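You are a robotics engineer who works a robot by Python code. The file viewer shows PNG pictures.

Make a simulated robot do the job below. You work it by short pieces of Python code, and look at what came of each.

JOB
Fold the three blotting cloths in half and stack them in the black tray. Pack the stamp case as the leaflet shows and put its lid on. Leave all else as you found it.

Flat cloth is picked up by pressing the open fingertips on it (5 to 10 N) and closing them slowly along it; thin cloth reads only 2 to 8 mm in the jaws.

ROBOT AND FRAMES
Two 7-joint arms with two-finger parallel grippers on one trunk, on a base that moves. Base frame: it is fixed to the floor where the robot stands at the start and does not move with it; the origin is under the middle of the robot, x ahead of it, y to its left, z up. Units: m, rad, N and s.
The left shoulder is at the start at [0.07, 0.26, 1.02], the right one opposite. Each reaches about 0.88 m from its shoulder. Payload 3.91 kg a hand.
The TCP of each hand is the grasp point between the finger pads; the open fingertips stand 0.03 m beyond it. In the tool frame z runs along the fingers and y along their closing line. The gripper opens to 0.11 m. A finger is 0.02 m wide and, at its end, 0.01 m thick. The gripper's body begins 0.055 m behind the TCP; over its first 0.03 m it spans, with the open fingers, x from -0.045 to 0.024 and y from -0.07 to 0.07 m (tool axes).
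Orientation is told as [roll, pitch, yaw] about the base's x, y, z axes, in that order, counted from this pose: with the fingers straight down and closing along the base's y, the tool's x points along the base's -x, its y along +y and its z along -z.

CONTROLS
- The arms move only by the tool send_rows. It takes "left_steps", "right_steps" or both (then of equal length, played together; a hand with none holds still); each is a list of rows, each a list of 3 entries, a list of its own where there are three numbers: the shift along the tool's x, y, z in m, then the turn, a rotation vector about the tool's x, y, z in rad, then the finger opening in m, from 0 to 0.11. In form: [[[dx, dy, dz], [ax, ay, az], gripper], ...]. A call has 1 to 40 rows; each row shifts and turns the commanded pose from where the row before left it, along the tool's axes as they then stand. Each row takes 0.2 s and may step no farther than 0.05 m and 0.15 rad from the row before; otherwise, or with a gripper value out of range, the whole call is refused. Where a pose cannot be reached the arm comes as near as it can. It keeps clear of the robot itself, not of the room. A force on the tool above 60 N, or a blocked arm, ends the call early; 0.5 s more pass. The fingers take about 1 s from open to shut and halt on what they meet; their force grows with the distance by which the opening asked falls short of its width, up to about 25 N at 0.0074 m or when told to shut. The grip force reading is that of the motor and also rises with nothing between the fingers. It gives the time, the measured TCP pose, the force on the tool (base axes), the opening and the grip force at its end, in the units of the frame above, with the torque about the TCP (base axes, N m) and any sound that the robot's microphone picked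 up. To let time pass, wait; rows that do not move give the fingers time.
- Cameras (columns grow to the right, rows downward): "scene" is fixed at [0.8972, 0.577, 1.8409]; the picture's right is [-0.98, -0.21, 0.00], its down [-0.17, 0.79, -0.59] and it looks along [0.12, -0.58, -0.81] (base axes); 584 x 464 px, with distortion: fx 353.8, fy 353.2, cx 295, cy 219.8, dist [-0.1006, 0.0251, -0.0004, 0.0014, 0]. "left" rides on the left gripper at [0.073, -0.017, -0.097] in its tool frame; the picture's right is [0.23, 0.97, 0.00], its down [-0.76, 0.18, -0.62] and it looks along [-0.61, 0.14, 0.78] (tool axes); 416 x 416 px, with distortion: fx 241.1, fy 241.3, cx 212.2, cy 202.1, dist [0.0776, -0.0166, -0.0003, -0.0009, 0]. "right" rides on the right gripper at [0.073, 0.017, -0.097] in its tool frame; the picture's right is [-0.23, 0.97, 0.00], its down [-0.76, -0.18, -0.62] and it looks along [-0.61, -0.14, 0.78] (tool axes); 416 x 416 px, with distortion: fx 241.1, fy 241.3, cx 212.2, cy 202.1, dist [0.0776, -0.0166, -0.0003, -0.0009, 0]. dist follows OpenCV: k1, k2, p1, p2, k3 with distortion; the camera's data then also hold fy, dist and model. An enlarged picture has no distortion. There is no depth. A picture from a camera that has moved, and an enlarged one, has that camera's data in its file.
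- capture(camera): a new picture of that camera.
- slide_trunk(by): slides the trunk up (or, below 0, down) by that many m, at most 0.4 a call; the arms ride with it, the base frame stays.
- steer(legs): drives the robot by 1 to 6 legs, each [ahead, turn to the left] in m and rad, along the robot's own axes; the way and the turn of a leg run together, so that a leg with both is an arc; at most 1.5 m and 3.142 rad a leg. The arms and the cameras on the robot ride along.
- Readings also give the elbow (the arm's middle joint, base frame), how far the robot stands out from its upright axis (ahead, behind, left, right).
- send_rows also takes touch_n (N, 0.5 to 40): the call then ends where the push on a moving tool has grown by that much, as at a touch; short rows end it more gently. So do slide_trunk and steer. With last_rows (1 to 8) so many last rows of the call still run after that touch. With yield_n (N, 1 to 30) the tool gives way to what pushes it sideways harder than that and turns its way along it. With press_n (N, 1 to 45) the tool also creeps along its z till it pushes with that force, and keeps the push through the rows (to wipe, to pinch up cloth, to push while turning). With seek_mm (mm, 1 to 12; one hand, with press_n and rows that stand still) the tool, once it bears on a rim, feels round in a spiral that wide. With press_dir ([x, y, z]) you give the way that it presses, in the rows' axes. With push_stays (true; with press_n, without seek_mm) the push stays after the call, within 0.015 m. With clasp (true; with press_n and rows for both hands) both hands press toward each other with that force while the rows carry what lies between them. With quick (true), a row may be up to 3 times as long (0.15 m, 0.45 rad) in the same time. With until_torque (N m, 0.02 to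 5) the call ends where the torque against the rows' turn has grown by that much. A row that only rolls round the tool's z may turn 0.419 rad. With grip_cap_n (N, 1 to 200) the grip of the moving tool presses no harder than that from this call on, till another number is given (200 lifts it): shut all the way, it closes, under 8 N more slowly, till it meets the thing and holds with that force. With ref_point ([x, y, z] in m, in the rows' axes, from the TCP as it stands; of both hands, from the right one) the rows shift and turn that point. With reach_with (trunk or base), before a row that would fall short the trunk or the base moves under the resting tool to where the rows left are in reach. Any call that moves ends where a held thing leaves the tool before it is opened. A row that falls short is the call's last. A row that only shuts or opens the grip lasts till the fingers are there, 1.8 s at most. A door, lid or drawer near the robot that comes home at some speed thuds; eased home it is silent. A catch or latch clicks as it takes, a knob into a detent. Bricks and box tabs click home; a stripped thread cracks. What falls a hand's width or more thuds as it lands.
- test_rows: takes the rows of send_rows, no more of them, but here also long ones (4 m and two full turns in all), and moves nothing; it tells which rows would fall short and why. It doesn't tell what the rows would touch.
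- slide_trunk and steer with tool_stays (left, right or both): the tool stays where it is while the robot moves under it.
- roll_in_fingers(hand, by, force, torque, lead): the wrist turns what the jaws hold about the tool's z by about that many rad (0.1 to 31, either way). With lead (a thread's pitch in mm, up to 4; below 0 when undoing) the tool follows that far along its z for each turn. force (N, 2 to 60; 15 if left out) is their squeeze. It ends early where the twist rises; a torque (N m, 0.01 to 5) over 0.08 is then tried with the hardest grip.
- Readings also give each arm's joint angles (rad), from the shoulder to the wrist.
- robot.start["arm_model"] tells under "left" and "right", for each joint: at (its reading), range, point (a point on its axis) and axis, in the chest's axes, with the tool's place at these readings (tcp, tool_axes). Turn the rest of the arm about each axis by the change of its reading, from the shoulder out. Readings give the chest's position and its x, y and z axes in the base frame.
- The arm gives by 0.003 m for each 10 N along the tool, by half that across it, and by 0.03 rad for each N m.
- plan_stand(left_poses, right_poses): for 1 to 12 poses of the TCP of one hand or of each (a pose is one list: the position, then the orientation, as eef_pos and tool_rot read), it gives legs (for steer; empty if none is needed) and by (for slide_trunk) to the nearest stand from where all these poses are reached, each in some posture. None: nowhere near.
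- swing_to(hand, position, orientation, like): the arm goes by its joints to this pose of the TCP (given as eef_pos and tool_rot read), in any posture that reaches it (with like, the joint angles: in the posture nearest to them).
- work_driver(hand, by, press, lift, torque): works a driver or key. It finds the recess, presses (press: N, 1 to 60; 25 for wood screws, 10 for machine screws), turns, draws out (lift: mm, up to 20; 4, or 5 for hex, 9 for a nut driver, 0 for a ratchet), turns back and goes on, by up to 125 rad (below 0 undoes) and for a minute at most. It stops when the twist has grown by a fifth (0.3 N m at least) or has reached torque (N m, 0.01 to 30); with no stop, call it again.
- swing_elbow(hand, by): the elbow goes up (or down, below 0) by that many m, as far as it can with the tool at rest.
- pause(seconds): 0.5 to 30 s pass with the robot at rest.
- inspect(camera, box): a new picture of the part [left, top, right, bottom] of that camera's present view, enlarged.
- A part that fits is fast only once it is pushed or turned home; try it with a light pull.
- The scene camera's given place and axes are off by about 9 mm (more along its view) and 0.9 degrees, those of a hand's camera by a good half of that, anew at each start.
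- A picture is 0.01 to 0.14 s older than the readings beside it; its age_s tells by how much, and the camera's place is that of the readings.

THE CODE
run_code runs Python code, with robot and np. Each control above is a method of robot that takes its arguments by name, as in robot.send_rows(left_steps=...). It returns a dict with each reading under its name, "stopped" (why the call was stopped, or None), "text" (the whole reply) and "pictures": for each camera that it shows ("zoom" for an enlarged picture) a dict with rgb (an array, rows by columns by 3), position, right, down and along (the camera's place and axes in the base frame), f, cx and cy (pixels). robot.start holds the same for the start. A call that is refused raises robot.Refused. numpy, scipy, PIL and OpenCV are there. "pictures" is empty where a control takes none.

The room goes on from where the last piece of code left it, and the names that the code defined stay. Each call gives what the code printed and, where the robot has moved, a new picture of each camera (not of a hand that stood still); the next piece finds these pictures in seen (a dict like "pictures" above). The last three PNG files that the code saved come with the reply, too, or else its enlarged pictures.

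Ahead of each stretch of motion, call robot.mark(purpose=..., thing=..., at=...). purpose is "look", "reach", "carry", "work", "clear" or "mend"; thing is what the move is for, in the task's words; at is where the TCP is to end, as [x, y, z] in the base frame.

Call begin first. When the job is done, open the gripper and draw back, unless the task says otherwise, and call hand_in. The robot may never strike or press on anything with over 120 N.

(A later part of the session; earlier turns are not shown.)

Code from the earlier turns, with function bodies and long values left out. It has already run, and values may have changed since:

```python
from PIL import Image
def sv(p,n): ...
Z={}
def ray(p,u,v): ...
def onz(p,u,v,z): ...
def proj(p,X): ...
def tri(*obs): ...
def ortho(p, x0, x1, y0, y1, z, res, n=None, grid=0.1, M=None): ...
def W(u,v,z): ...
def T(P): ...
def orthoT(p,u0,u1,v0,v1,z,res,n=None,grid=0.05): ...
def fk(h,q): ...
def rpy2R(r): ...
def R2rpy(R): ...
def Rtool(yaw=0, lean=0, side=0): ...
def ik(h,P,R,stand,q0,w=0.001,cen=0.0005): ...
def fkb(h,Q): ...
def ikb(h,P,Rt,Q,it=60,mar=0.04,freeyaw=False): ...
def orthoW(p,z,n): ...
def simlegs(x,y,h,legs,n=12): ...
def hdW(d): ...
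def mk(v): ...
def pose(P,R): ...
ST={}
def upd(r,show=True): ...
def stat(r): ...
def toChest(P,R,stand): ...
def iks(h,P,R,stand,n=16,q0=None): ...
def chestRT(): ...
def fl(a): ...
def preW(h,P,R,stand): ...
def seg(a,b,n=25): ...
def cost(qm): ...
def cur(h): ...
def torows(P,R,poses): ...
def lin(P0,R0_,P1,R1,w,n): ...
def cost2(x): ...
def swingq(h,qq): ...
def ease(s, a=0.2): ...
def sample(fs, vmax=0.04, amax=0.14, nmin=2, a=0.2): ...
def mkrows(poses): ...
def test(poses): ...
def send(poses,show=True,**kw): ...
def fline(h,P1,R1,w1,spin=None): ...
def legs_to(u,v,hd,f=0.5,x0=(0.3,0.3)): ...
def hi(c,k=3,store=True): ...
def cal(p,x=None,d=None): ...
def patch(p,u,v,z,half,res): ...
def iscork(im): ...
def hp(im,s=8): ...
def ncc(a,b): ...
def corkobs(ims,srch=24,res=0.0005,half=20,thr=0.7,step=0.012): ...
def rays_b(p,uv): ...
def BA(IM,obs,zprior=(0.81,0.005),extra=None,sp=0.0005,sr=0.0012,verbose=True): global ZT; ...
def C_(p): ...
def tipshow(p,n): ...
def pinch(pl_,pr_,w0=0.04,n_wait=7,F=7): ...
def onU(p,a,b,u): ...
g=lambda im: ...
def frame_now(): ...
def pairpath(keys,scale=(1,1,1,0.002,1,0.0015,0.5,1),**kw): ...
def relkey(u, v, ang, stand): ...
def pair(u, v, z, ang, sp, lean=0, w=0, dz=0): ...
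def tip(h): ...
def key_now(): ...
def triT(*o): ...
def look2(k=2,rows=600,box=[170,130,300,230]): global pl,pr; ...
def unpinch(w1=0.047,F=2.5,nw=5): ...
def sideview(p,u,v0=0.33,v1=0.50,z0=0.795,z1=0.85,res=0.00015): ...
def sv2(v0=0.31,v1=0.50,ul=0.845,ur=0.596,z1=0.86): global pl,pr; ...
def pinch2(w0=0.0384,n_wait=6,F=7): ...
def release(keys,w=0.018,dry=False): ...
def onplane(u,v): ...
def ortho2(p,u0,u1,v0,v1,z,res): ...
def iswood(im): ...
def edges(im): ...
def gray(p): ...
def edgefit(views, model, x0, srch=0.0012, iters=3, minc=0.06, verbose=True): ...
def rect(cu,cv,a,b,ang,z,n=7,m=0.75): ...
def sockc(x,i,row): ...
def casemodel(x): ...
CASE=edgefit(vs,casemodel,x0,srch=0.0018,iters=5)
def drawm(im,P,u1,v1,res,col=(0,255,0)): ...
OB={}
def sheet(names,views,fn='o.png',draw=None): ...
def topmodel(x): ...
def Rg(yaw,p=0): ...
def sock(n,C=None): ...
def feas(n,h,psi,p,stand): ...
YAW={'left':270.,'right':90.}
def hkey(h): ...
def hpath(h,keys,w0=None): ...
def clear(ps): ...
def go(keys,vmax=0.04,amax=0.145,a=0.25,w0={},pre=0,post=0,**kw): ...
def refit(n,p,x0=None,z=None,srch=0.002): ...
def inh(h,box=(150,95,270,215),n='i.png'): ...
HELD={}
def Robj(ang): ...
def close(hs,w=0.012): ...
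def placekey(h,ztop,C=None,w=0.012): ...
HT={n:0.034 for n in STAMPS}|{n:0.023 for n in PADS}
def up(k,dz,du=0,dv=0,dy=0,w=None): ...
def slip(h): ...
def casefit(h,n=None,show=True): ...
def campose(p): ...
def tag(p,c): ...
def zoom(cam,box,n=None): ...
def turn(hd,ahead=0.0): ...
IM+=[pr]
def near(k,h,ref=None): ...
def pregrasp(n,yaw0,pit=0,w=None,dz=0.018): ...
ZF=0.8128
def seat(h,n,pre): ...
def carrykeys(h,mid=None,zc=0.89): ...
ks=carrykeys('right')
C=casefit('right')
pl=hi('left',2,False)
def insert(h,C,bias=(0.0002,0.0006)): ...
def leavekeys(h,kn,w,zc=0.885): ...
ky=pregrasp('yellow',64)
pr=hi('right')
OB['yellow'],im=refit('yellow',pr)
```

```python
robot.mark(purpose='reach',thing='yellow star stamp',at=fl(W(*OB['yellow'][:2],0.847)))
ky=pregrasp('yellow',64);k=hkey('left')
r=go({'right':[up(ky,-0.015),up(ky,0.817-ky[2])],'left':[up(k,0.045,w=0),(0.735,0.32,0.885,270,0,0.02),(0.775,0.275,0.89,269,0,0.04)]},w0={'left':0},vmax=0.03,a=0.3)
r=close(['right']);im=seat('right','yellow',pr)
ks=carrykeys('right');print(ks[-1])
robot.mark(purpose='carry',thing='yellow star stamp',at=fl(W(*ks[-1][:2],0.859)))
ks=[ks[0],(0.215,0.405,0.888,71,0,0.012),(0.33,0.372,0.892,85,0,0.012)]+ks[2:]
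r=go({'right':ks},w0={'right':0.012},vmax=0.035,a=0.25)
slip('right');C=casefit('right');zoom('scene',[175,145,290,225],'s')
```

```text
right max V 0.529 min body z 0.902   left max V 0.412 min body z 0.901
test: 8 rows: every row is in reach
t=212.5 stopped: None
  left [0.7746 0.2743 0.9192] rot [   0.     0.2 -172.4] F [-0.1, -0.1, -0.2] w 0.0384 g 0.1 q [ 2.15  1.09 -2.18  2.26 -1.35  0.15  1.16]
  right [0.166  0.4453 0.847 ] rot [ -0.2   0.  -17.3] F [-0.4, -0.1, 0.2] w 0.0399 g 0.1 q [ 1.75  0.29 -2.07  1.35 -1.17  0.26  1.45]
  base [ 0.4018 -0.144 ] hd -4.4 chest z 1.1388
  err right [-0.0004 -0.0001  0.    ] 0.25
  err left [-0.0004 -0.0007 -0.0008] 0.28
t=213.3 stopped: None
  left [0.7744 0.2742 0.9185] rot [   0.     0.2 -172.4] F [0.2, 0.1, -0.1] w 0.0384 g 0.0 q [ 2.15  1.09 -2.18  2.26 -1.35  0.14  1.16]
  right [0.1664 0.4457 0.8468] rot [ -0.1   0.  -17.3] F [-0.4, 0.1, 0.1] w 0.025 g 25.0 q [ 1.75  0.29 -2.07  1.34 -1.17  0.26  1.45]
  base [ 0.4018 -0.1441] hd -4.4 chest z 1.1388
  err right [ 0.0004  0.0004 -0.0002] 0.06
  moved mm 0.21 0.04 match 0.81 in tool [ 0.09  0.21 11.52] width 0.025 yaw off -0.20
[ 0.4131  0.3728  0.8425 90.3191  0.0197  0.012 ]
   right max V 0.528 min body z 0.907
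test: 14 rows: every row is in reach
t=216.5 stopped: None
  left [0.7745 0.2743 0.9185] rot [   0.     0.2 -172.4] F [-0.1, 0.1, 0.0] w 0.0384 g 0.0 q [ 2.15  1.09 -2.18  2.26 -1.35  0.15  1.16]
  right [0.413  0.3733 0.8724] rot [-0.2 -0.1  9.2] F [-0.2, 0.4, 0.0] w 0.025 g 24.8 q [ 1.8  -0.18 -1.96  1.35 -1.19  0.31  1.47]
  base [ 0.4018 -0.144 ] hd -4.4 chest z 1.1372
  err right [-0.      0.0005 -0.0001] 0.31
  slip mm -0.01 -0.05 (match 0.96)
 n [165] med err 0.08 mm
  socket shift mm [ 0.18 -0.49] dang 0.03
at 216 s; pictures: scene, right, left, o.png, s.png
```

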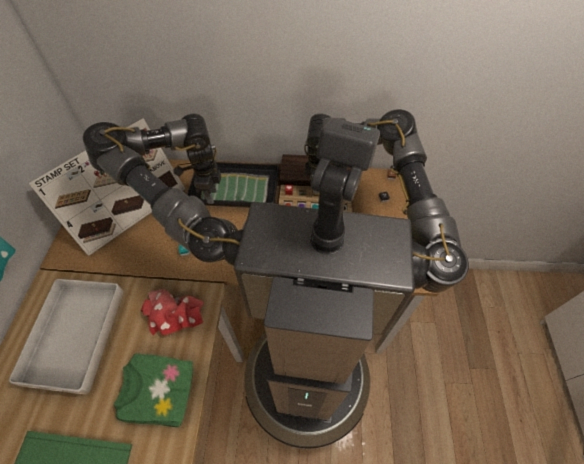

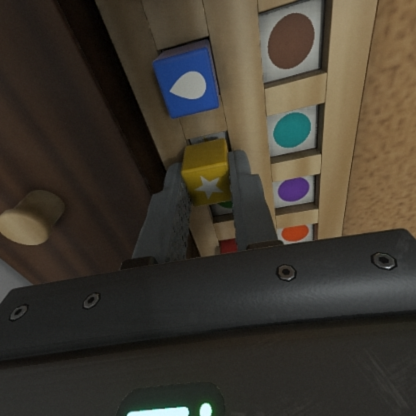

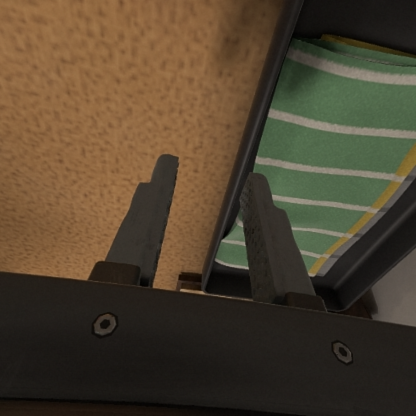

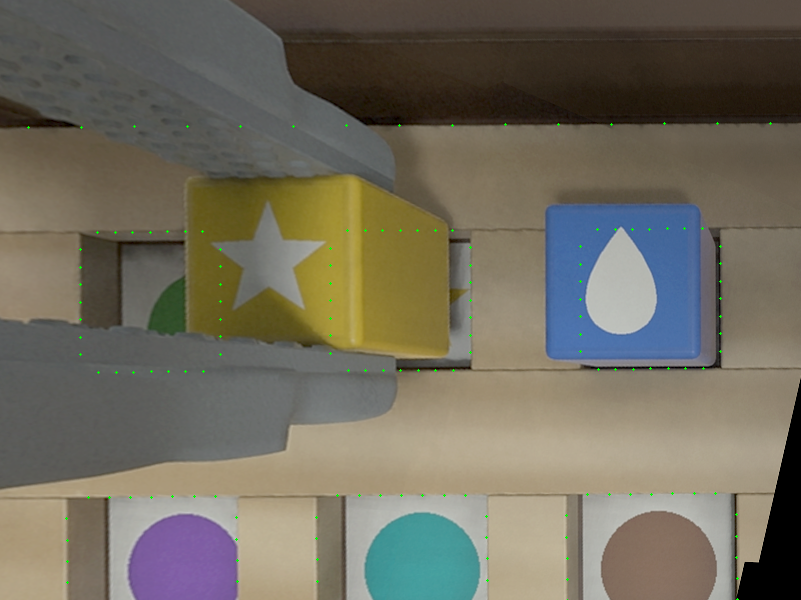

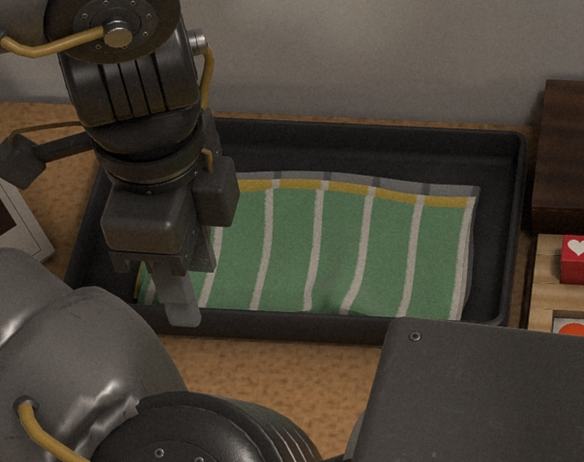

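```python
zb=insert('right',C)
if zb<0.816:
    kn=pregrasp('purple',96);print(kn)
    robot.mark(purpose='reach',thing='purple ink pad',at=fl(W(*kn[:2],0.842)))
    r=go({'right':leavekeys('right',kn,0.036)},w0={'right':0.036},pre=3,vmax=0.04)
    robot.mark(purpose='reach',thing='green leaf stamp',at=fl(W(*OB['green'][:2],0.847)))
    h0=ST['robot x, y, heading'][2]
    r=upd(robot.steer(legs=[[-0.025,float(hdW(12)-h0)]],tool_stays='right'));YAW['left']+=16
    print(hkey('left'),hkey('right'))
```

```text
to go [ 0.48 -0.44 -2.86 -0.09  0.07]
   right max V 0.443 min body z 0.914
test: 4 rows: every row is in reach
t=217.7 stopped: None
  left [0.7745 0.2743 0.9184] rot [   0.     0.2 -172.4] F [-0.1, 0.1, -0.1] w 0.0384 g 0.0 q [ 2.15  1.09 -2.18  2.26 -1.35  0.15  1.16]
  right [0.4137 0.3724 0.8588] rot [-0.1 -0.1  9.2] F [-0.1, -0.2, -0.2] w 0.025 g 25.2 q [ 1.77 -0.19 -1.97  1.34 -1.18  0.29  1.47]
  base [ 0.4018 -0.144 ] hd -4.4 chest z 1.1372
  err right [ 0.0002 -0.0006  0.0002] 0.22
  bottom z 0.8133 off mm [0.45 0.12]
[ 0.0396  0.3063  0.8422 96.058   0.      0.046 ]
   right max V 0.442 min body z 0.914
test: 21 rows: every row is in reach
t=222.5 stopped: None
  left [0.7744 0.2742 0.9185] rot [   0.     0.2 -172.4] F [0.1, 0.1, -0.1] w 0.0384 g 0.0 q [ 2.15  1.09 -2.18  2.26 -1.35  0.15  1.16]
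  right [0.0393 0.3044 0.874 ] rot [ 0.1  0.1 14.3] F [0.2, -0.2, 0.3] w 0.046 g 0.0 q [ 1.93  0.77 -2.14  2.   -1.19  0.11  1.  ]
  base [ 0.4018 -0.144 ] hd -4.4 chest z 1.1384
  err right [-0.0003 -0.0019  0.0018] 0.51
t=225.7 stopped: None
  left [0.8758 0.1266 0.9187] rot [  -0.1    0.2 -155.7] F [0.0, 0.2, 0.1] w 0.0384 g 0.1 q [ 2.14  1.09 -2.16  2.26 -1.36  0.15  1.17]
  right [0.0395 0.3046 0.8734] rot [ 0.3  0.1 14.6] F [-0.2, -0.3, 0.3] w 0.046 g 0.0 q [ 2.06  1.2  -2.22  2.15 -1.32  0.04  1.01]
  base [ 0.3981 -0.1719] hd 11.9 chest z 1.1383
[  0.8759   0.1265   0.8887 285.5205   0.2292   0.0384] [ 0.0395  0.3044  0.8434 95.8599  0.1146  0.046 ]
at 226 s; pictures: scene, right, left
```

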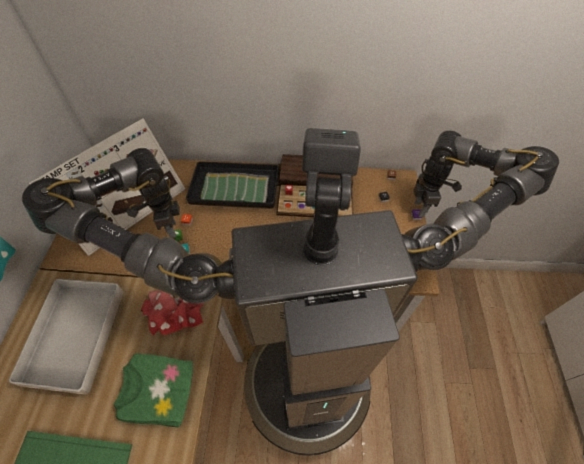

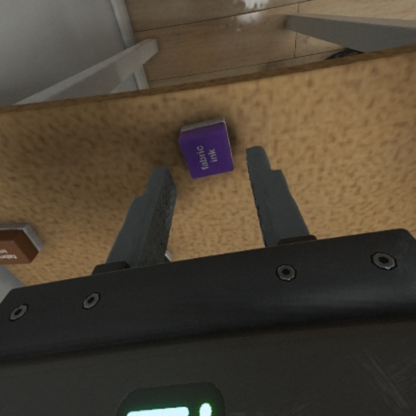

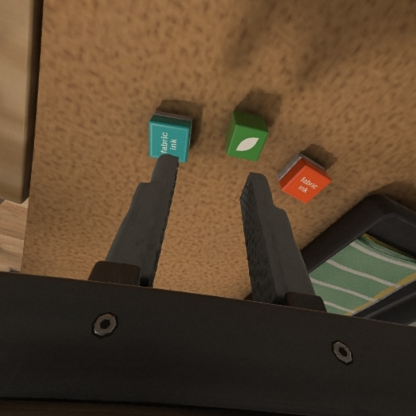

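```python
pl=hi('left');pr=hi('right');IM+=[pl,pr]
OB['green'],ia=refit('green',pl);OB['purple'],ib=refit('purple',pr);OB['orange'],ic=refit('orange',pl);OB['teal'],id_=refit('teal',pl)
Image.fromarray(g(np.hstack([ia,ib,ic,id_]))).save('b.png')
kg=pregrasp('green',285);kn=pregrasp('purple',96)
r=go({'left':[up(kg,0.005),up(kg,-0.015),up(kg,0.817-kg[2])],'right':[up(kn,-0.01),up(kn,0.813-kn[2])]},vmax=0.018,a=0.3)
r=close(['left','right'])
Image.fromarray(g(np.hstack([seat('left','green',pl),seat('right','purple',pr)]))).save('o.png')
```

```text
green shift mm [0.   0.15] dang 0.6 size 25.1
purple shift mm [-0.14 -0.32] dang 0.2 size 31.7
orange shift mm [ 0.12 -0.24] dang 0.5 size 31.0
teal shift mm [-1.78  1.18] dang 0.4 size 32.5
   left max V 0.231 min body z 0.902   right max V 0.378 min body z 0.898
test: 7 rows: every row is in reach
t=227.5 stopped: None
  left [0.8841 0.1521 0.8469] rot [  -0.1    0.2 -155.7] F [-0.2, 0.3, -0.1] w 0.0384 g 0.0 q [ 1.92  1.04 -2.18  2.11 -1.22 -0.    1.07]
  right [0.0396 0.3059 0.843 ] rot [ 0.2  0.1 15.1] F [0.2, -0.1, -0.1] w 0.046 g 0.1 q [ 1.97  1.19 -2.23  2.12 -1.25 -0.02  0.98]
  base [ 0.3981 -0.1719] hd 11.9 chest z 1.1383
  err left [-0.0001  0.0002 -0.0001] 0.37
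  err right [ 0.0002 -0.0001  0.    ] 0.28
t=228.3 stopped: None
  left [0.884  0.1524 0.8469] rot [  -0.1    0.2 -156.3] F [-0.1, 0.2, 0.2] w 0.025 g 25.6 q [ 1.92  1.04 -2.18  2.11 -1.22 -0.    1.06]
  right [0.0396 0.306  0.8428] rot [-0.2  0.1 15.1] F [0.0, 0.0, 0.3] w 0.0311 g 24.7 q [ 1.97  1.19 -2.23  2.13 -1.25 -0.03  0.98]
  base [ 0.3981 -0.1719] hd 11.9 chest z 1.1383
  err left [-0.      0.0003  0.    ] 0.57
  err right [-0.      0.0001 -0.0002] 0.4
  moved mm -0.47 0.39 match 0.97 in tool [-0.32 -0.2  11.57] width 0.025 yaw off -0.25
  moved mm 0.20 -0.16 match 0.93 in tool [-0.1   0.25 18.62] width 0.0311 yaw off 0.04
at 228 s; pictures: scene, right, left, b.png, o.png
```

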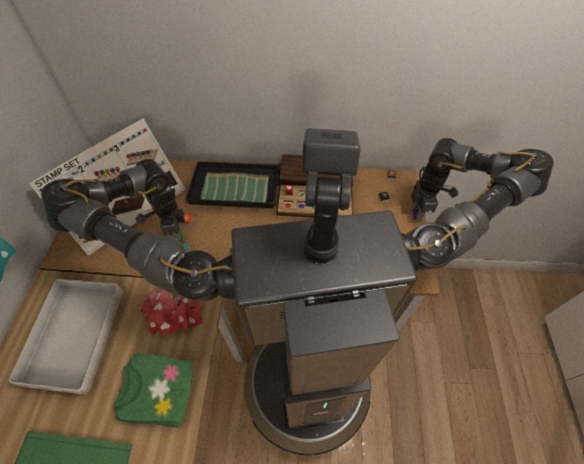

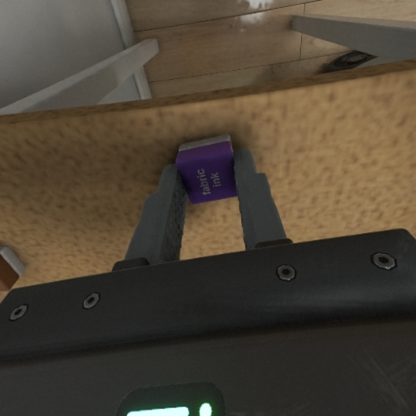

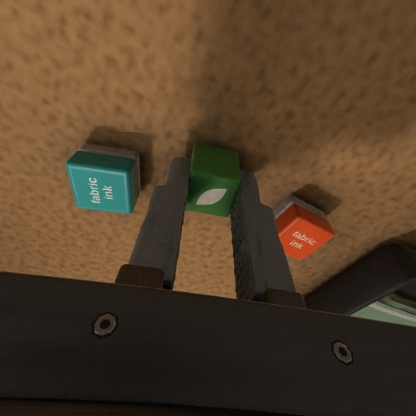

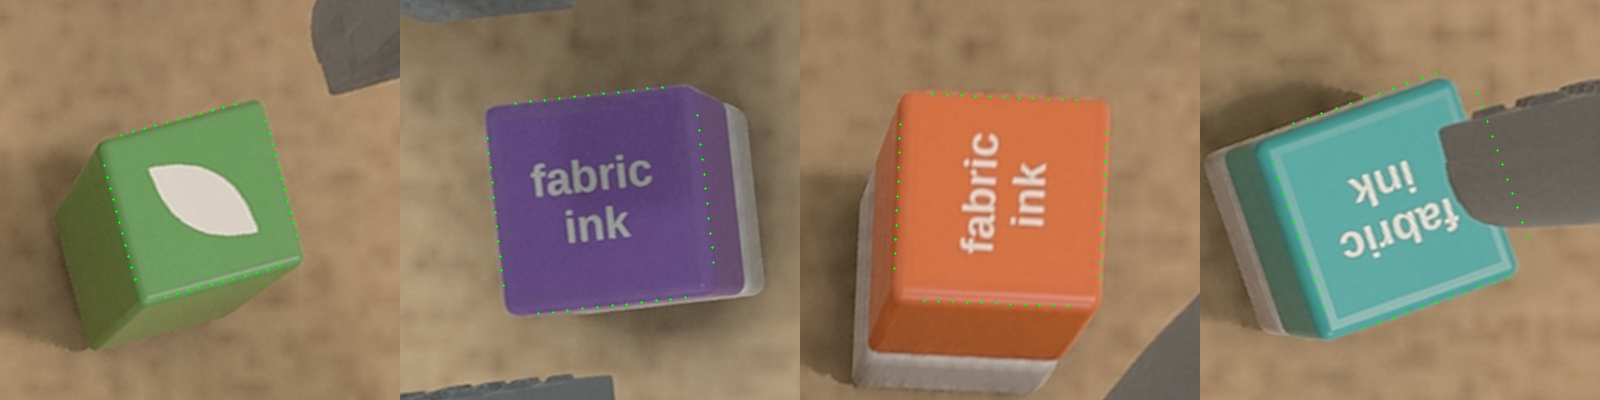

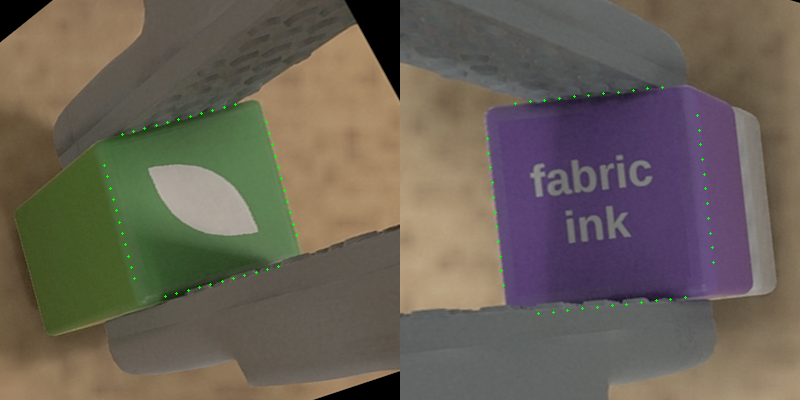

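```python
OB['teal'][:2]=[0.8502,0.1002];OB['teal'][4]=0.0315
ks=carrykeys('left',zc=0.895);print(ks[-1]);k=hkey('right');k[5]=0.012
robot.mark(purpose='carry',thing='green leaf stamp',at=fl(W(*ks[-1][:2],0.859)))
ks[2]=up(ks[-1],0.043,0.015,-0.028,5)
r=go({'left':ks,'right':[up(k,0.03),(0.09,0.307,0.87,94,0,0.012),(0.19,0.31,0.875,92,0,0.012)]},w0={'left':0.012,'right':0.012},vmax=0.04,a=0.25)
slip('left');C=casefit('left')
```

```text
[  0.4628   0.3726   0.8426 180.3191   0.1568   0.012 ]
   left max V 0.481 min body z 0.905   right max V 0.381 min body z 0.898
test: 24 rows: every row is in reach
t=233.6 stopped: None
  left [0.4632 0.374  0.8744] rot [ 0.1  0.2 99.1] F [0.0, 0.4, -0.2] w 0.025 g 24.8 q [ 1.86 -0.24 -2.13  1.24 -1.04  0.46 -0.25]
  right [0.1891 0.3101 0.9048] rot [ 0.1 -0.3 10.5] F [-0.2, 0.0, 0.2] w 0.0309 g 24.6 q [ 2.01  0.8  -2.09  2.23 -1.23  0.12  1.56]
  base [ 0.3981 -0.1719] hd 11.9 chest z 1.1381
  err left [0.0004 0.0015 0.0018] 0.15
  err right [-0.0009  0.0001 -0.0002] 0.41
  slip mm 0.15 0.28 (match 0.86)
 n [209] med err 0.14 mm
  socket shift mm [ 0.59 -0.3 ] dang -0.08
at 234 s; pictures: scene, right, left, o.png
```

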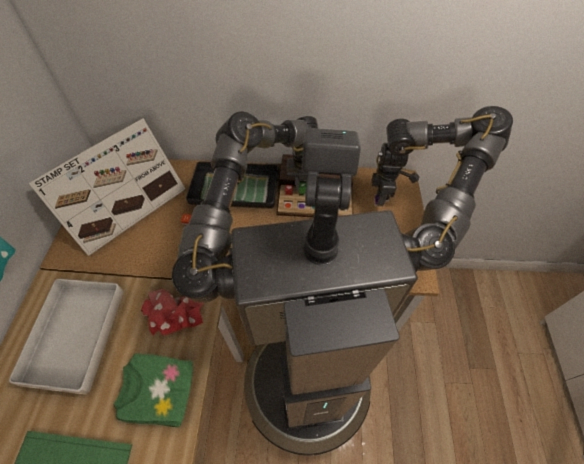

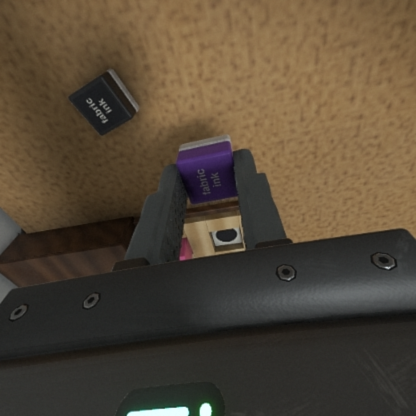

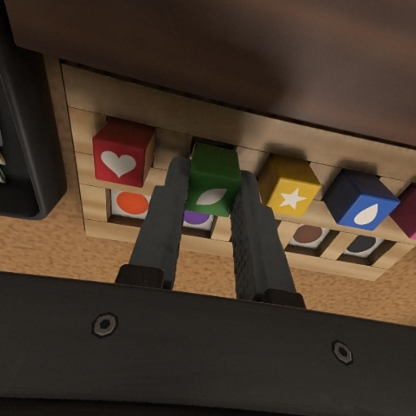

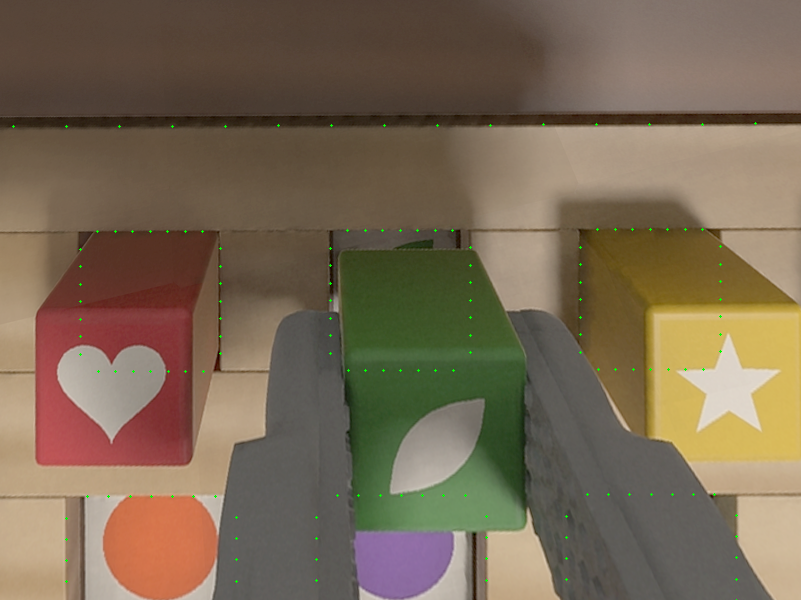

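```python
def insert(h,C):
    n=HELD[h]['n'];k1=near(placekey(h,CASE[3]+0.0022+HT[n],C),h);k2=near(placekey(h,ZF+HT[n]+0.0003,C),h)
    d=(k1-hkey(h))[:5]*[1e3,1e3,1e3,1,1];print('to go',np.round(d,2))
    if np.abs(d[:2]).max()>0.8:
        k1[1]+=0.0004;r=go({h:[k1]},w0={h:0.012},vmax=0.004,a=0,show=False);k1[1]-=0.0004
        print('then',np.round((k1-hkey(h))[:5]*[1e3,1e3,1e3,1,1],2));ks=[up(k1,-0.0015),k2]
    else:
        ks=[up(k,0,0.0001,0.0006) for k in(k1,k2)]
    r=go({h:ks},w0={h:0.012},vmax=0.004,a=0,touch_n=6)
    P,R=cur(h);top=T(P+R@HELD[h]['p']);print('  bottom z %.4f'%(top[2]-HT[n]),'off mm',np.round((top[:2]-sock(n,C))*1e3,2));return top[2]-HT[n]
zb=insert('left',C)
```

```text
to go [ 0.55 -1.88 -4.64 -0.14 -0.04]
   left max V 0.481 min body z 0.925
test: 2 rows: every row is in reach
then [-0.53 -0.67  0.49 -0.19 -0.02]
   left max V 0.480 min body z 0.914
test: 4 rows: every row is in reach
t=235.7 stopped: None
  left [0.463  0.3722 0.859 ] rot [-0.4  0.2 99.2] F [-0.3, 0.1, -0.2] w 0.025 g 24.4 q [ 1.83 -0.25 -2.14  1.24 -1.04  0.43 -0.25]
  right [0.1888 0.3101 0.9047] rot [ 0.1 -0.3 10.5] F [-0.3, -0.1, 0.1] w 0.0309 g 25.4 q [ 2.01  0.8  -2.09  2.23 -1.23  0.12  1.56]
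  base [ 0.3981 -0.1719] hd 11.9 chest z 1.1381
  err left [-0.0004 -0.0001  0.0003] 0.45
  bottom z 0.8134 off mm [-0.29 -0.08]
at 236 s; pictures: scene, left
```

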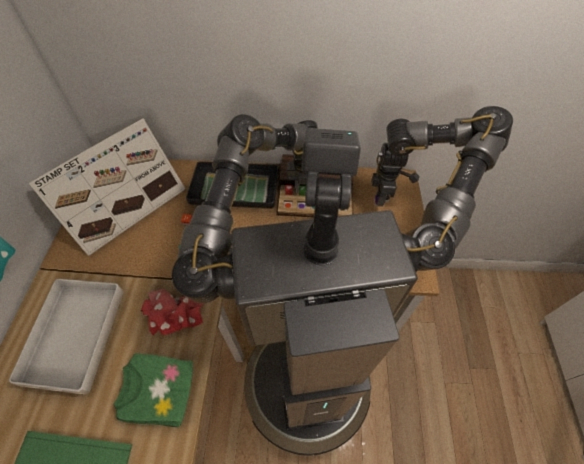

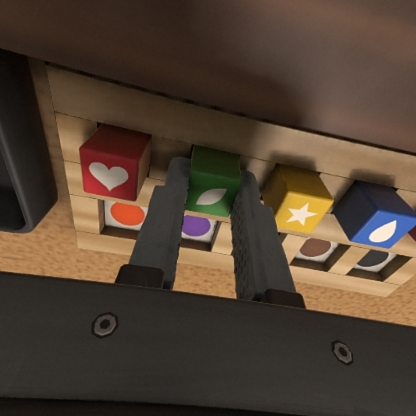

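```python
_go=go
def go(keys,**kw):
    if len(keys)==2:
        fs={h:hpath(h,k) for h,k in keys.items()};d=min(np.linalg.norm((fs['left'](s)[0]-fs['right'](s)[0])[:2]) for s in np.linspace(0,1,40));print('  hands apart min %.3f'%d)
        if d<0.19: raise RuntimeError('too close')
    return _go(keys,**kw)
kp=near(placekey('right',CASE[3]+0.005+HT['purple']),'right');kn=pregrasp('orange',177);print(kp,kn)
robot.mark(purpose='carry',thing='purple ink pad',at=fl(W(*kp[:2],0.855)))
r=go({'left':leavekeys('left',kn,0.034,zc=0.89),'right':[(0.30,0.31,0.877,91,0,0.012),up(kp,0.03,-0.03,-0.004),up(kp,0.012),kp]},w0={'left':0.034,'right':0.012},pre=3,vmax=0.04)
slip('right');C=casefit('right');pl=hi('left');IM.append(pl);OB['orange'],im=refit('orange',pl);Image.fromarray(g(im)).save('b.png')
```

```text
[ 0.4625  0.3166  0.8386 90.3191  0.1066  0.012 ] [  0.8722   0.2249   0.8422 177.6473   0.       0.046 ]
  hands apart min 0.258
   left max V 0.480 min body z 0.913   right max V 0.387 min body z 0.924
test: 24 rows: every row is in reach
t=241.4 stopped: None
  left [0.8737 0.2265 0.8713] rot [ 0.   0.1 95.9] F [0.1, 0.1, -0.2] w 0.046 g 0.0 q [ 1.96  0.86 -2.2   1.89 -1.18  0.13 -0.85]
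  right [0.4635 0.3148 0.8677] rot [0.2 0.3 9.5] F [0.1, -0.1, -0.1] w 0.0309 g 25.2 q [ 1.81  0.06 -1.96  1.71 -1.17  0.19  1.84]
  base [ 0.3981 -0.1719] hd 11.9 chest z 1.1375
  err left [ 0.0016  0.0017 -0.0009] 0.5
  err right [ 0.0009 -0.0018 -0.0009] 0.53
  slip mm -0.01 0.02 (match 0.88)
 n [139] med err 0.10 mm
  socket shift mm [ 0.11 -0.18] dang -0.09
orange shift mm [0.9  0.18] dang -0.3 size 31.7
at 241 s; pictures: scene, right, left, o.png, b.png
```

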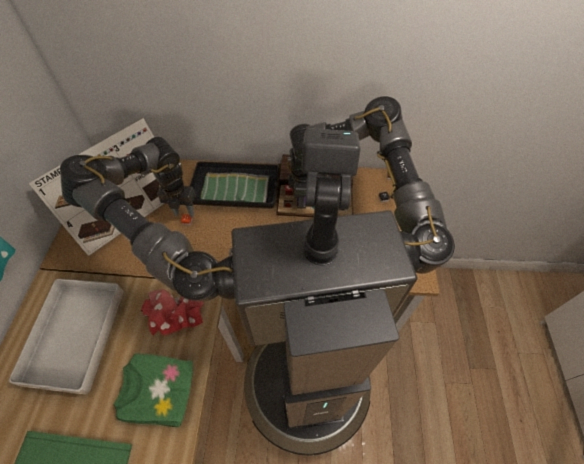

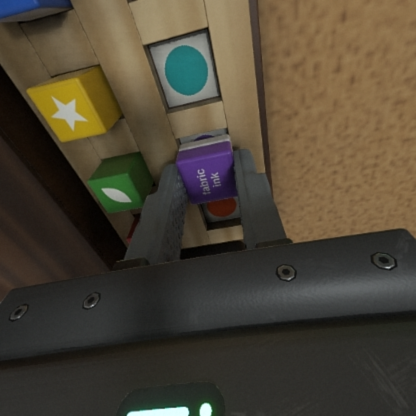

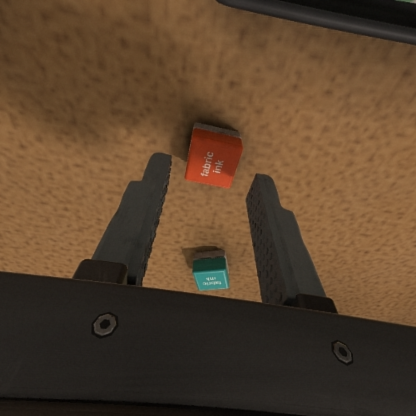

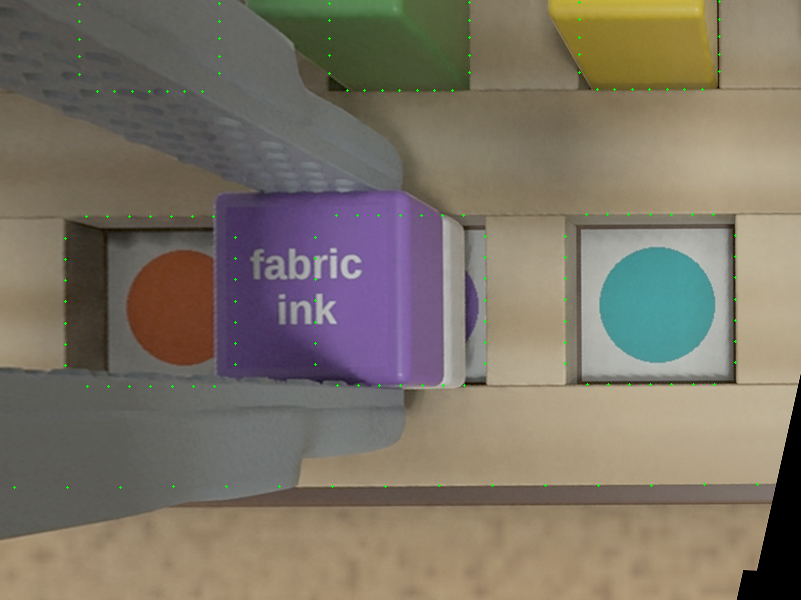

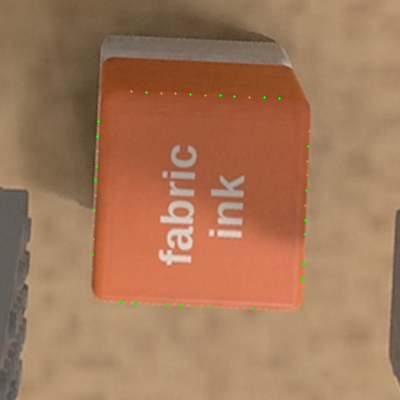

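```python
zb=insert('right',C)
if zb<0.816:
    robot.mark(purpose='reach',thing='orange ink pad',at=fl(W(*OB['orange'][:2],0.843)))
    k=hkey('right');kn=pregrasp('orange',177)
    r=go({'right':[up(k,0.0001,w=0.04),up(k,0.025,w=0.04),up(k,0.055,-0.02,w=0.044)],'left':[up(kn,-0.01),up(kn,0.813-kn[2])]},w0={'right':0.04},pre=3,vmax=0.018,a=0.3)
    r=close(['left']);Image.fromarray(g(seat('left','orange',pl))).save('o.png')
```

```text
to go [-0.73  1.71 -1.99 -0.48 -0.2 ]
   right max V 0.387 min body z 0.921
test: 2 rows: every row is in reach
then [-0.1   0.03 -0.85  0.1  -0.18]
   right max V 0.386 min body z 0.910
test: 4 rows: every row is in reach
t=243.3 stopped: None
  left [0.8736 0.2264 0.8712] rot [ 0.   0.1 96. ] F [-0.2, 0.3, 0.1] w 0.046 g 0.1 q [ 1.96  0.86 -2.2   1.89 -1.18  0.13 -0.85]
  right [0.4627 0.3172 0.8548] rot [ 0.3 -0.2  8.9] F [-0.1, -0.4, 0.1] w 0.0309 g 25.0 q [ 1.8   0.06 -1.99  1.7  -1.14  0.18  1.84]
  base [ 0.3981 -0.1719] hd 11.9 chest z 1.1388
  err right [0.     0.0008 0.0001] 0.41
  bottom z 0.8132 off mm [0.14 0.76]
  hands apart min 0.421
   right max V 0.388 min body z 0.909   left max V 0.336 min body z 0.898
test: 8 rows: every row is in reach
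t=245.5 stopped: None
  left [0.8729 0.2246 0.8425] rot [ 0.1  0.1 96.5] F [0.1, 0.0, -0.1] w 0.046 g 0.1 q [ 1.89  0.86 -2.2   1.88 -1.14  0.08 -0.85]
  right [0.4428 0.3171 0.9098] rot [-0.1 -0.3  8.9] F [-0.1, 0.0, 0.4] w 0.0439 g 0.0 q [ 1.9   0.13 -1.92  1.8  -1.2   0.24  1.86]
  base [ 0.3981 -0.1719] hd 11.9 chest z 1.1388
  err right [ 0.0001  0.     -0.    ] 0.16
  err left [-0.0002 -0.0005 -0.0005] 0.39
t=246.3 stopped: None
  left [0.8731 0.2248 0.8432] rot [ 0.1  0.1 96.5] F [0.5, -0.1, 2.0] w 0.0311 g 24.7 q [ 1.89  0.86 -2.2   1.88 -1.14  0.08 -0.85]
  right [0.4428 0.317  0.9096] rot [ 0.  -0.2  8.9] F [0.0, -0.1, 0.4] w 0.0439 g 0.2 q [ 1.9   0.13 -1.92  1.8  -1.2   0.24  1.86]
  base [ 0.3981 -0.1719] hd 11.9 chest z 1.1388
  err left [0.0002 0.0002 0.0007] 0.0
  moved mm 0.14 -0.25 match 0.86 in tool [-0.26 -0.55 19.11] width 0.0311 yaw off 0.34
at 246 s; pictures: scene, right, left, o.png
```

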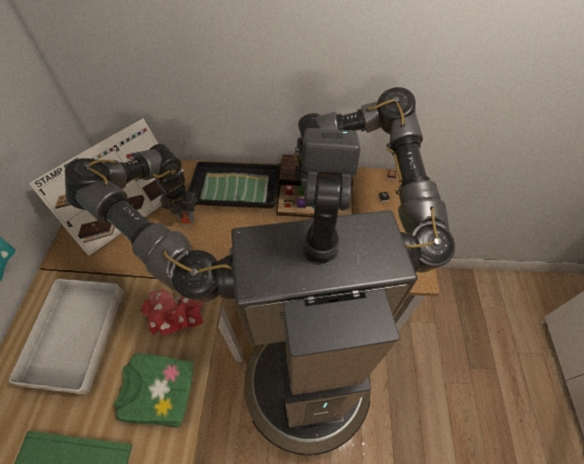

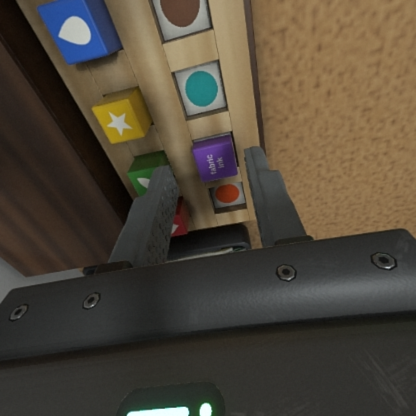

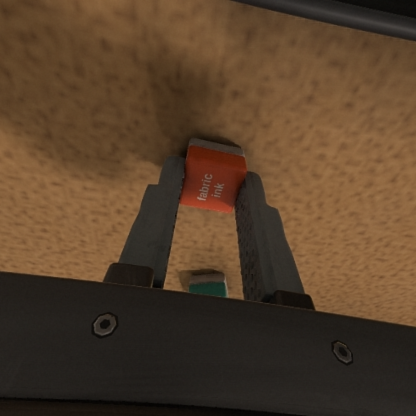

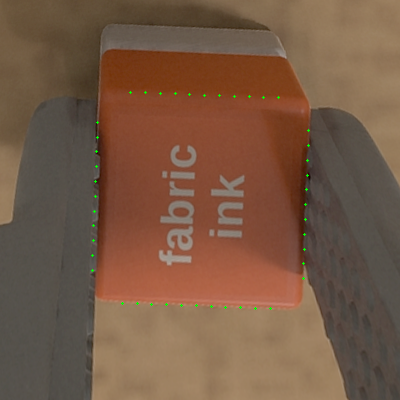

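```python
ks=carrykeys('left',zc=0.885);kn=pregrasp('black',106);print(ks[-1],kn)
robot.mark(purpose='carry',thing='orange ink pad',at=fl(W(*ks[-1][:2],0.855)))
r=go({'left':ks,'right':[(0.30,0.335,0.888,97,0,0.046),up(kn,0.03,0.025,-0.01,-1),kn]},w0={'left':0.012},vmax=0.04)
slip('left');C=casefit('left');pr=hi('right');IM.append(pr);OB['black'],im=refit('black',pr);Image.fromarray(g(im)).save('b.png')
```

```text
[ 0.5123  0.3154  0.8391 90.3191  0.1237  0.012 ] [  0.1539   0.3824   0.8422 106.4026   0.       0.046 ]
  hands apart min 0.360
   left max V 0.386 min body z 0.902   right max V 0.456 min body z 0.927
test: 20 rows: every row is in reach
t=250.8 stopped: None
  left [0.5116 0.3148 0.8681] rot [0. 0. 9.] F [0.0, 0.2, -0.3] w 0.0309 g 25.0 q [ 1.87 -0.04 -2.06  1.63 -1.05  0.27 -1.69]
  right [0.1529 0.3828 0.8722] rot [-0.2  0.3 25.1] F [0.1, 0.0, -0.1] w 0.0468 g 0.0 q [ 1.95  0.8  -2.19  1.92 -1.17  0.13  0.99]
  base [ 0.3981 -0.1719] hd 11.9 chest z 1.1375
  err left [-0.0008 -0.0006 -0.001 ] 0.14
  err right [-0.001   0.0004 -0.    ] 0.37
  slip mm -0.03 0.01 (match 0.77)
 n [94] med err 0.15 mm
  socket shift mm [0.55 0.31] dang 0.01
black shift mm [-0.21 -0.11] dang 0.1 size 31.7
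at 251 s; pictures: scene, right, left, o.png, b.png
```

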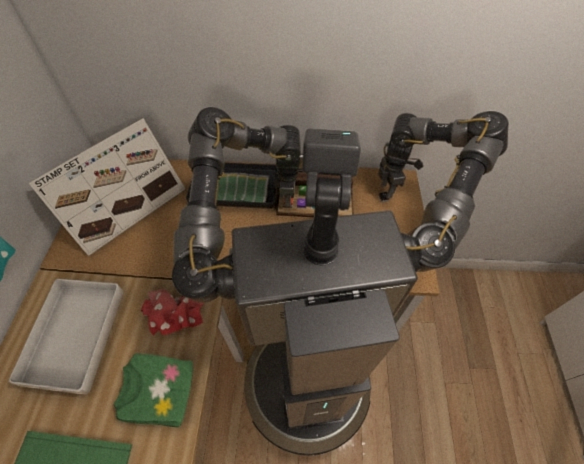

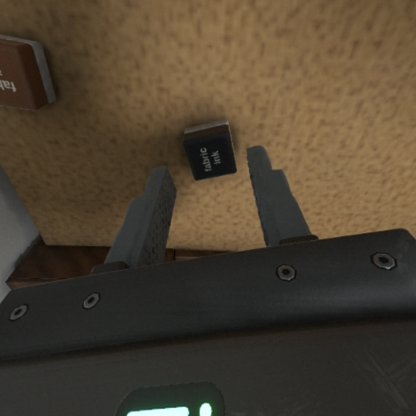

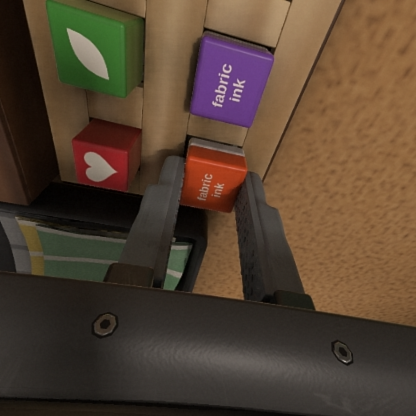

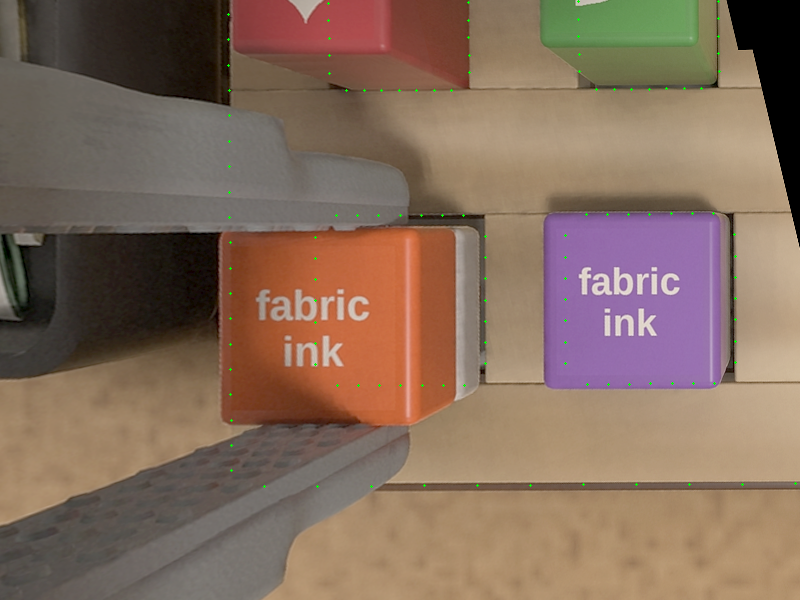

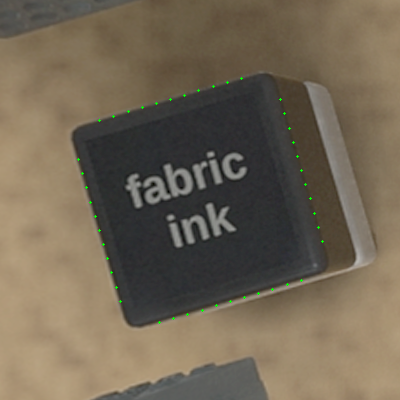

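```python
zb=insert('left',C)
if zb<0.816:
    robot.mark(purpose='reach',thing='black ink pad',at=fl(W(*OB['black'][:2],0.843)))
    k=hkey('left');kn=pregrasp('black',106)
    r=go({'left':[up(k,0.0001,w=0.04),up(k,0.025,w=0.04),up(k,0.055,0.015,-0.012,w=0.044)],'right':[up(kn,-0.01),up(kn,0.813-kn[2])]},w0={'left':0.04},pre=3,vmax=0.018,a=0.3)
    r=close(['right']);Image.fromarray(g(seat('right','black',pr))).save('o.png')
sc_=(0.3981,-0.1719,11.9,1.138);print('teal',feas('teal','left',270,0,sc_),'brown',feas('brown','right',90,27,sc_))
```

```text
to go [ 1.97  1.06 -1.52  0.11 -0.09]
   left max V 0.386 min body z 0.921
test: 2 rows: every row is in reach
then [-0.95 -0.36 -0.56  0.08  0.01]
   left max V 0.386 min body z 0.910
test: 4 rows: every row is in reach
t=252.6 stopped: None
  left [0.513  0.3158 0.8553] rot [0. 0. 9.] F [0.3, 0.3, 0.4] w 0.0309 g 25.3 q [ 1.85 -0.04 -2.08  1.61 -1.04  0.26 -1.7 ]
  right [0.1533 0.3829 0.8723] rot [-0.2  0.3 25.1] F [0.0, -0.2, -0.1] w 0.0468 g 0.1 q [ 1.95  0.8  -2.19  1.92 -1.17  0.13  0.99]
  base [ 0.3981 -0.1719] hd 11.9 chest z 1.1375
  err left [0.0001 0.0001 0.0001] 0.15
  bottom z 0.8132 off mm [0.11 0.09]
  hands apart min 0.365
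   left max V 0.386 min body z 0.910   right max V 0.457 min body z 0.898
test: 8 rows: every row is in reach
t=254.9 stopped: None
  left [0.5278 0.3035 0.9102] rot [-0.1  0.   9. ] F [0.0, 0.2, 0.0] w 0.0439 g 0.1 q [ 1.95  0.03 -2.01  1.72 -1.09  0.31 -1.66]
  right [0.1536 0.3819 0.8428] rot [ 0.2 -0.2 25.1] F [0.1, -0.2, 0.0] w 0.0468 g 0.0 q [ 1.88  0.8  -2.19  1.9  -1.13  0.09  0.97]
  base [ 0.3981 -0.1719] hd 11.9 chest z 1.1374
  err left [-0.0003 -0.0003 -0.0001] 0.11
  err right [-0.0001 -0.0004 -0.0002] 0.29
t=255.8 stopped: None
  left [0.5277 0.3036 0.9097] rot [0. 0. 9.] F [-0.1, 0.0, -0.1] w 0.0439 g 0.0 q [ 1.95  0.02 -2.01  1.72 -1.09  0.31 -1.66]
  right [0.1534 0.3823 0.8436] rot [ 0.2 -0.3 25.1] F [-0.1, -0.2, -0.3] w 0.0311 g 24.9 q [ 1.88  0.8  -2.19  1.9  -1.13  0.09  0.97]
  base [ 0.3981 -0.1719] hd 11.9 chest z 1.1375
  err right [-0.0002  0.0004  0.0008] 0.11
  moved mm -0.01 -0.47 match 0.99 in tool [-0.42  0.41 19.46] width 0.0311 yaw off -0.18
teal (np.float64(0.10572363864337175), np.float64(0.1419828870731592)) brown (np.float64(0.35229744883133485), np.float64(0.05019876303826831))
at 256 s; pictures: scene, right, left, o.png
```

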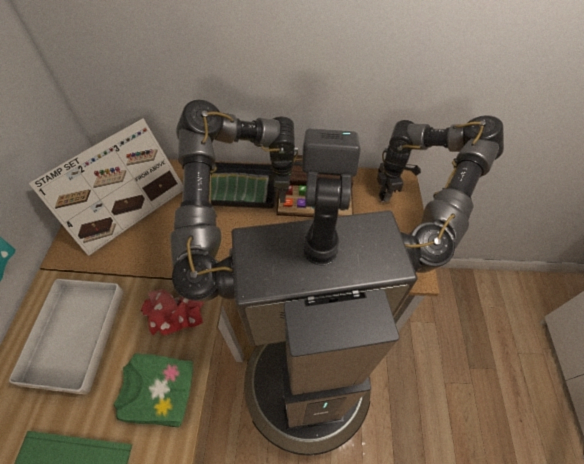

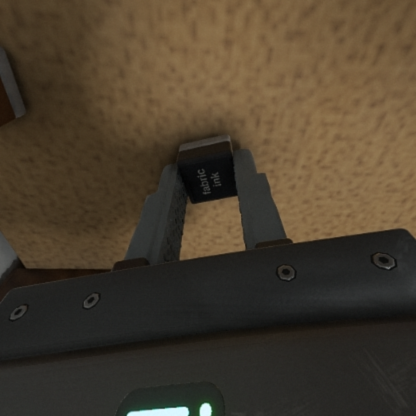

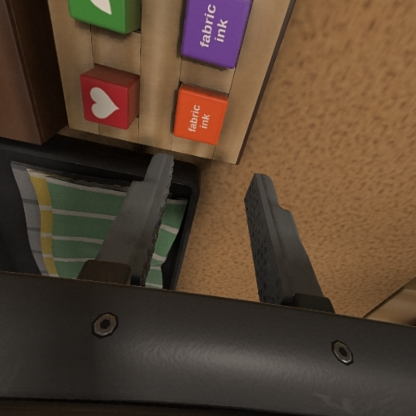

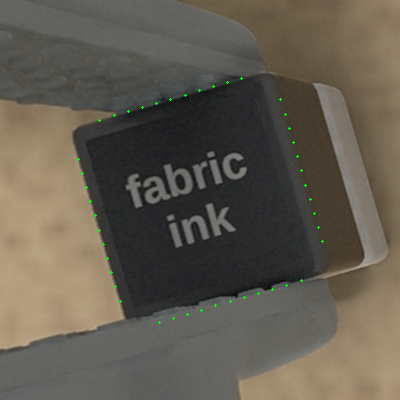

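```python
plT=hi('left',3,False)
ks=carrykeys('right',zc=0.872);ks[2]=up(ks[-1],0.03,-0.03,0.002,1);ks[1]=up(ks[1],0,0,-0.01);kn=pregrasp('teal',109);print(ks[-1],kn)
robot.mark(purpose='carry',thing='black ink pad',at=fl(W(*ks[-1][:2],0.855)))
r=go({'right':ks,'left':[(0.68,0.21,0.885,99,0,0.046),up(kn,0.028,-0.025,0.015,-1),kn]},w0={'right':0.012},vmax=0.04)
slip('right');C=casefit('right');pl=hi('left');IM.append(pl);OB['teal'],im=refit('teal',pl);Image.fromarray(g(im)).save('b.png')
zoom('scene',[175,145,290,225],'s');Z['s']['cam']='scene'
```

```text
[ 0.3123  0.3175  0.8395 90.3191 -0.266   0.012 ] [  0.8502   0.1002   0.8422 109.2326   0.       0.046 ]
  hands apart min 0.382
   right max V 0.457 min body z 0.902   left max V 0.371 min body z 0.927
test: 14 rows: every row is in reach
t=259.1 stopped: None
  left [0.8514 0.0999 0.8738] rot [-0.1 -0.2 28. ] F [-0.1, 0.1, -0.1] w 0.0468 g 0.0 q [ 2.1   1.06 -2.31  2.38 -1.21 -0.02 -1.8 ]
  right [0.3121 0.3165 0.8685] rot [-0.1 -0.2  9.2] F [-0.1, -0.4, -0.3] w 0.0309 g 24.7 q [ 1.87  0.45 -2.04  2.07 -1.15  0.08  1.78]
  base [ 0.3981 -0.1719] hd 11.9 chest z 1.1386
  err right [-0.0001 -0.001  -0.001 ] 0.2
  err left [ 0.0012 -0.0003  0.0016] 0.21
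  slip mm -0.01 0.01 (match 0.93)
 n [99] med err 0.07 mm
  socket shift mm [ 0.13 -0.28] dang 0.04
teal shift mm [0.62 0.62] dang -0.2 size 31.7
at 259 s; pictures: scene, right, left, o.png, b.png, s.png
```

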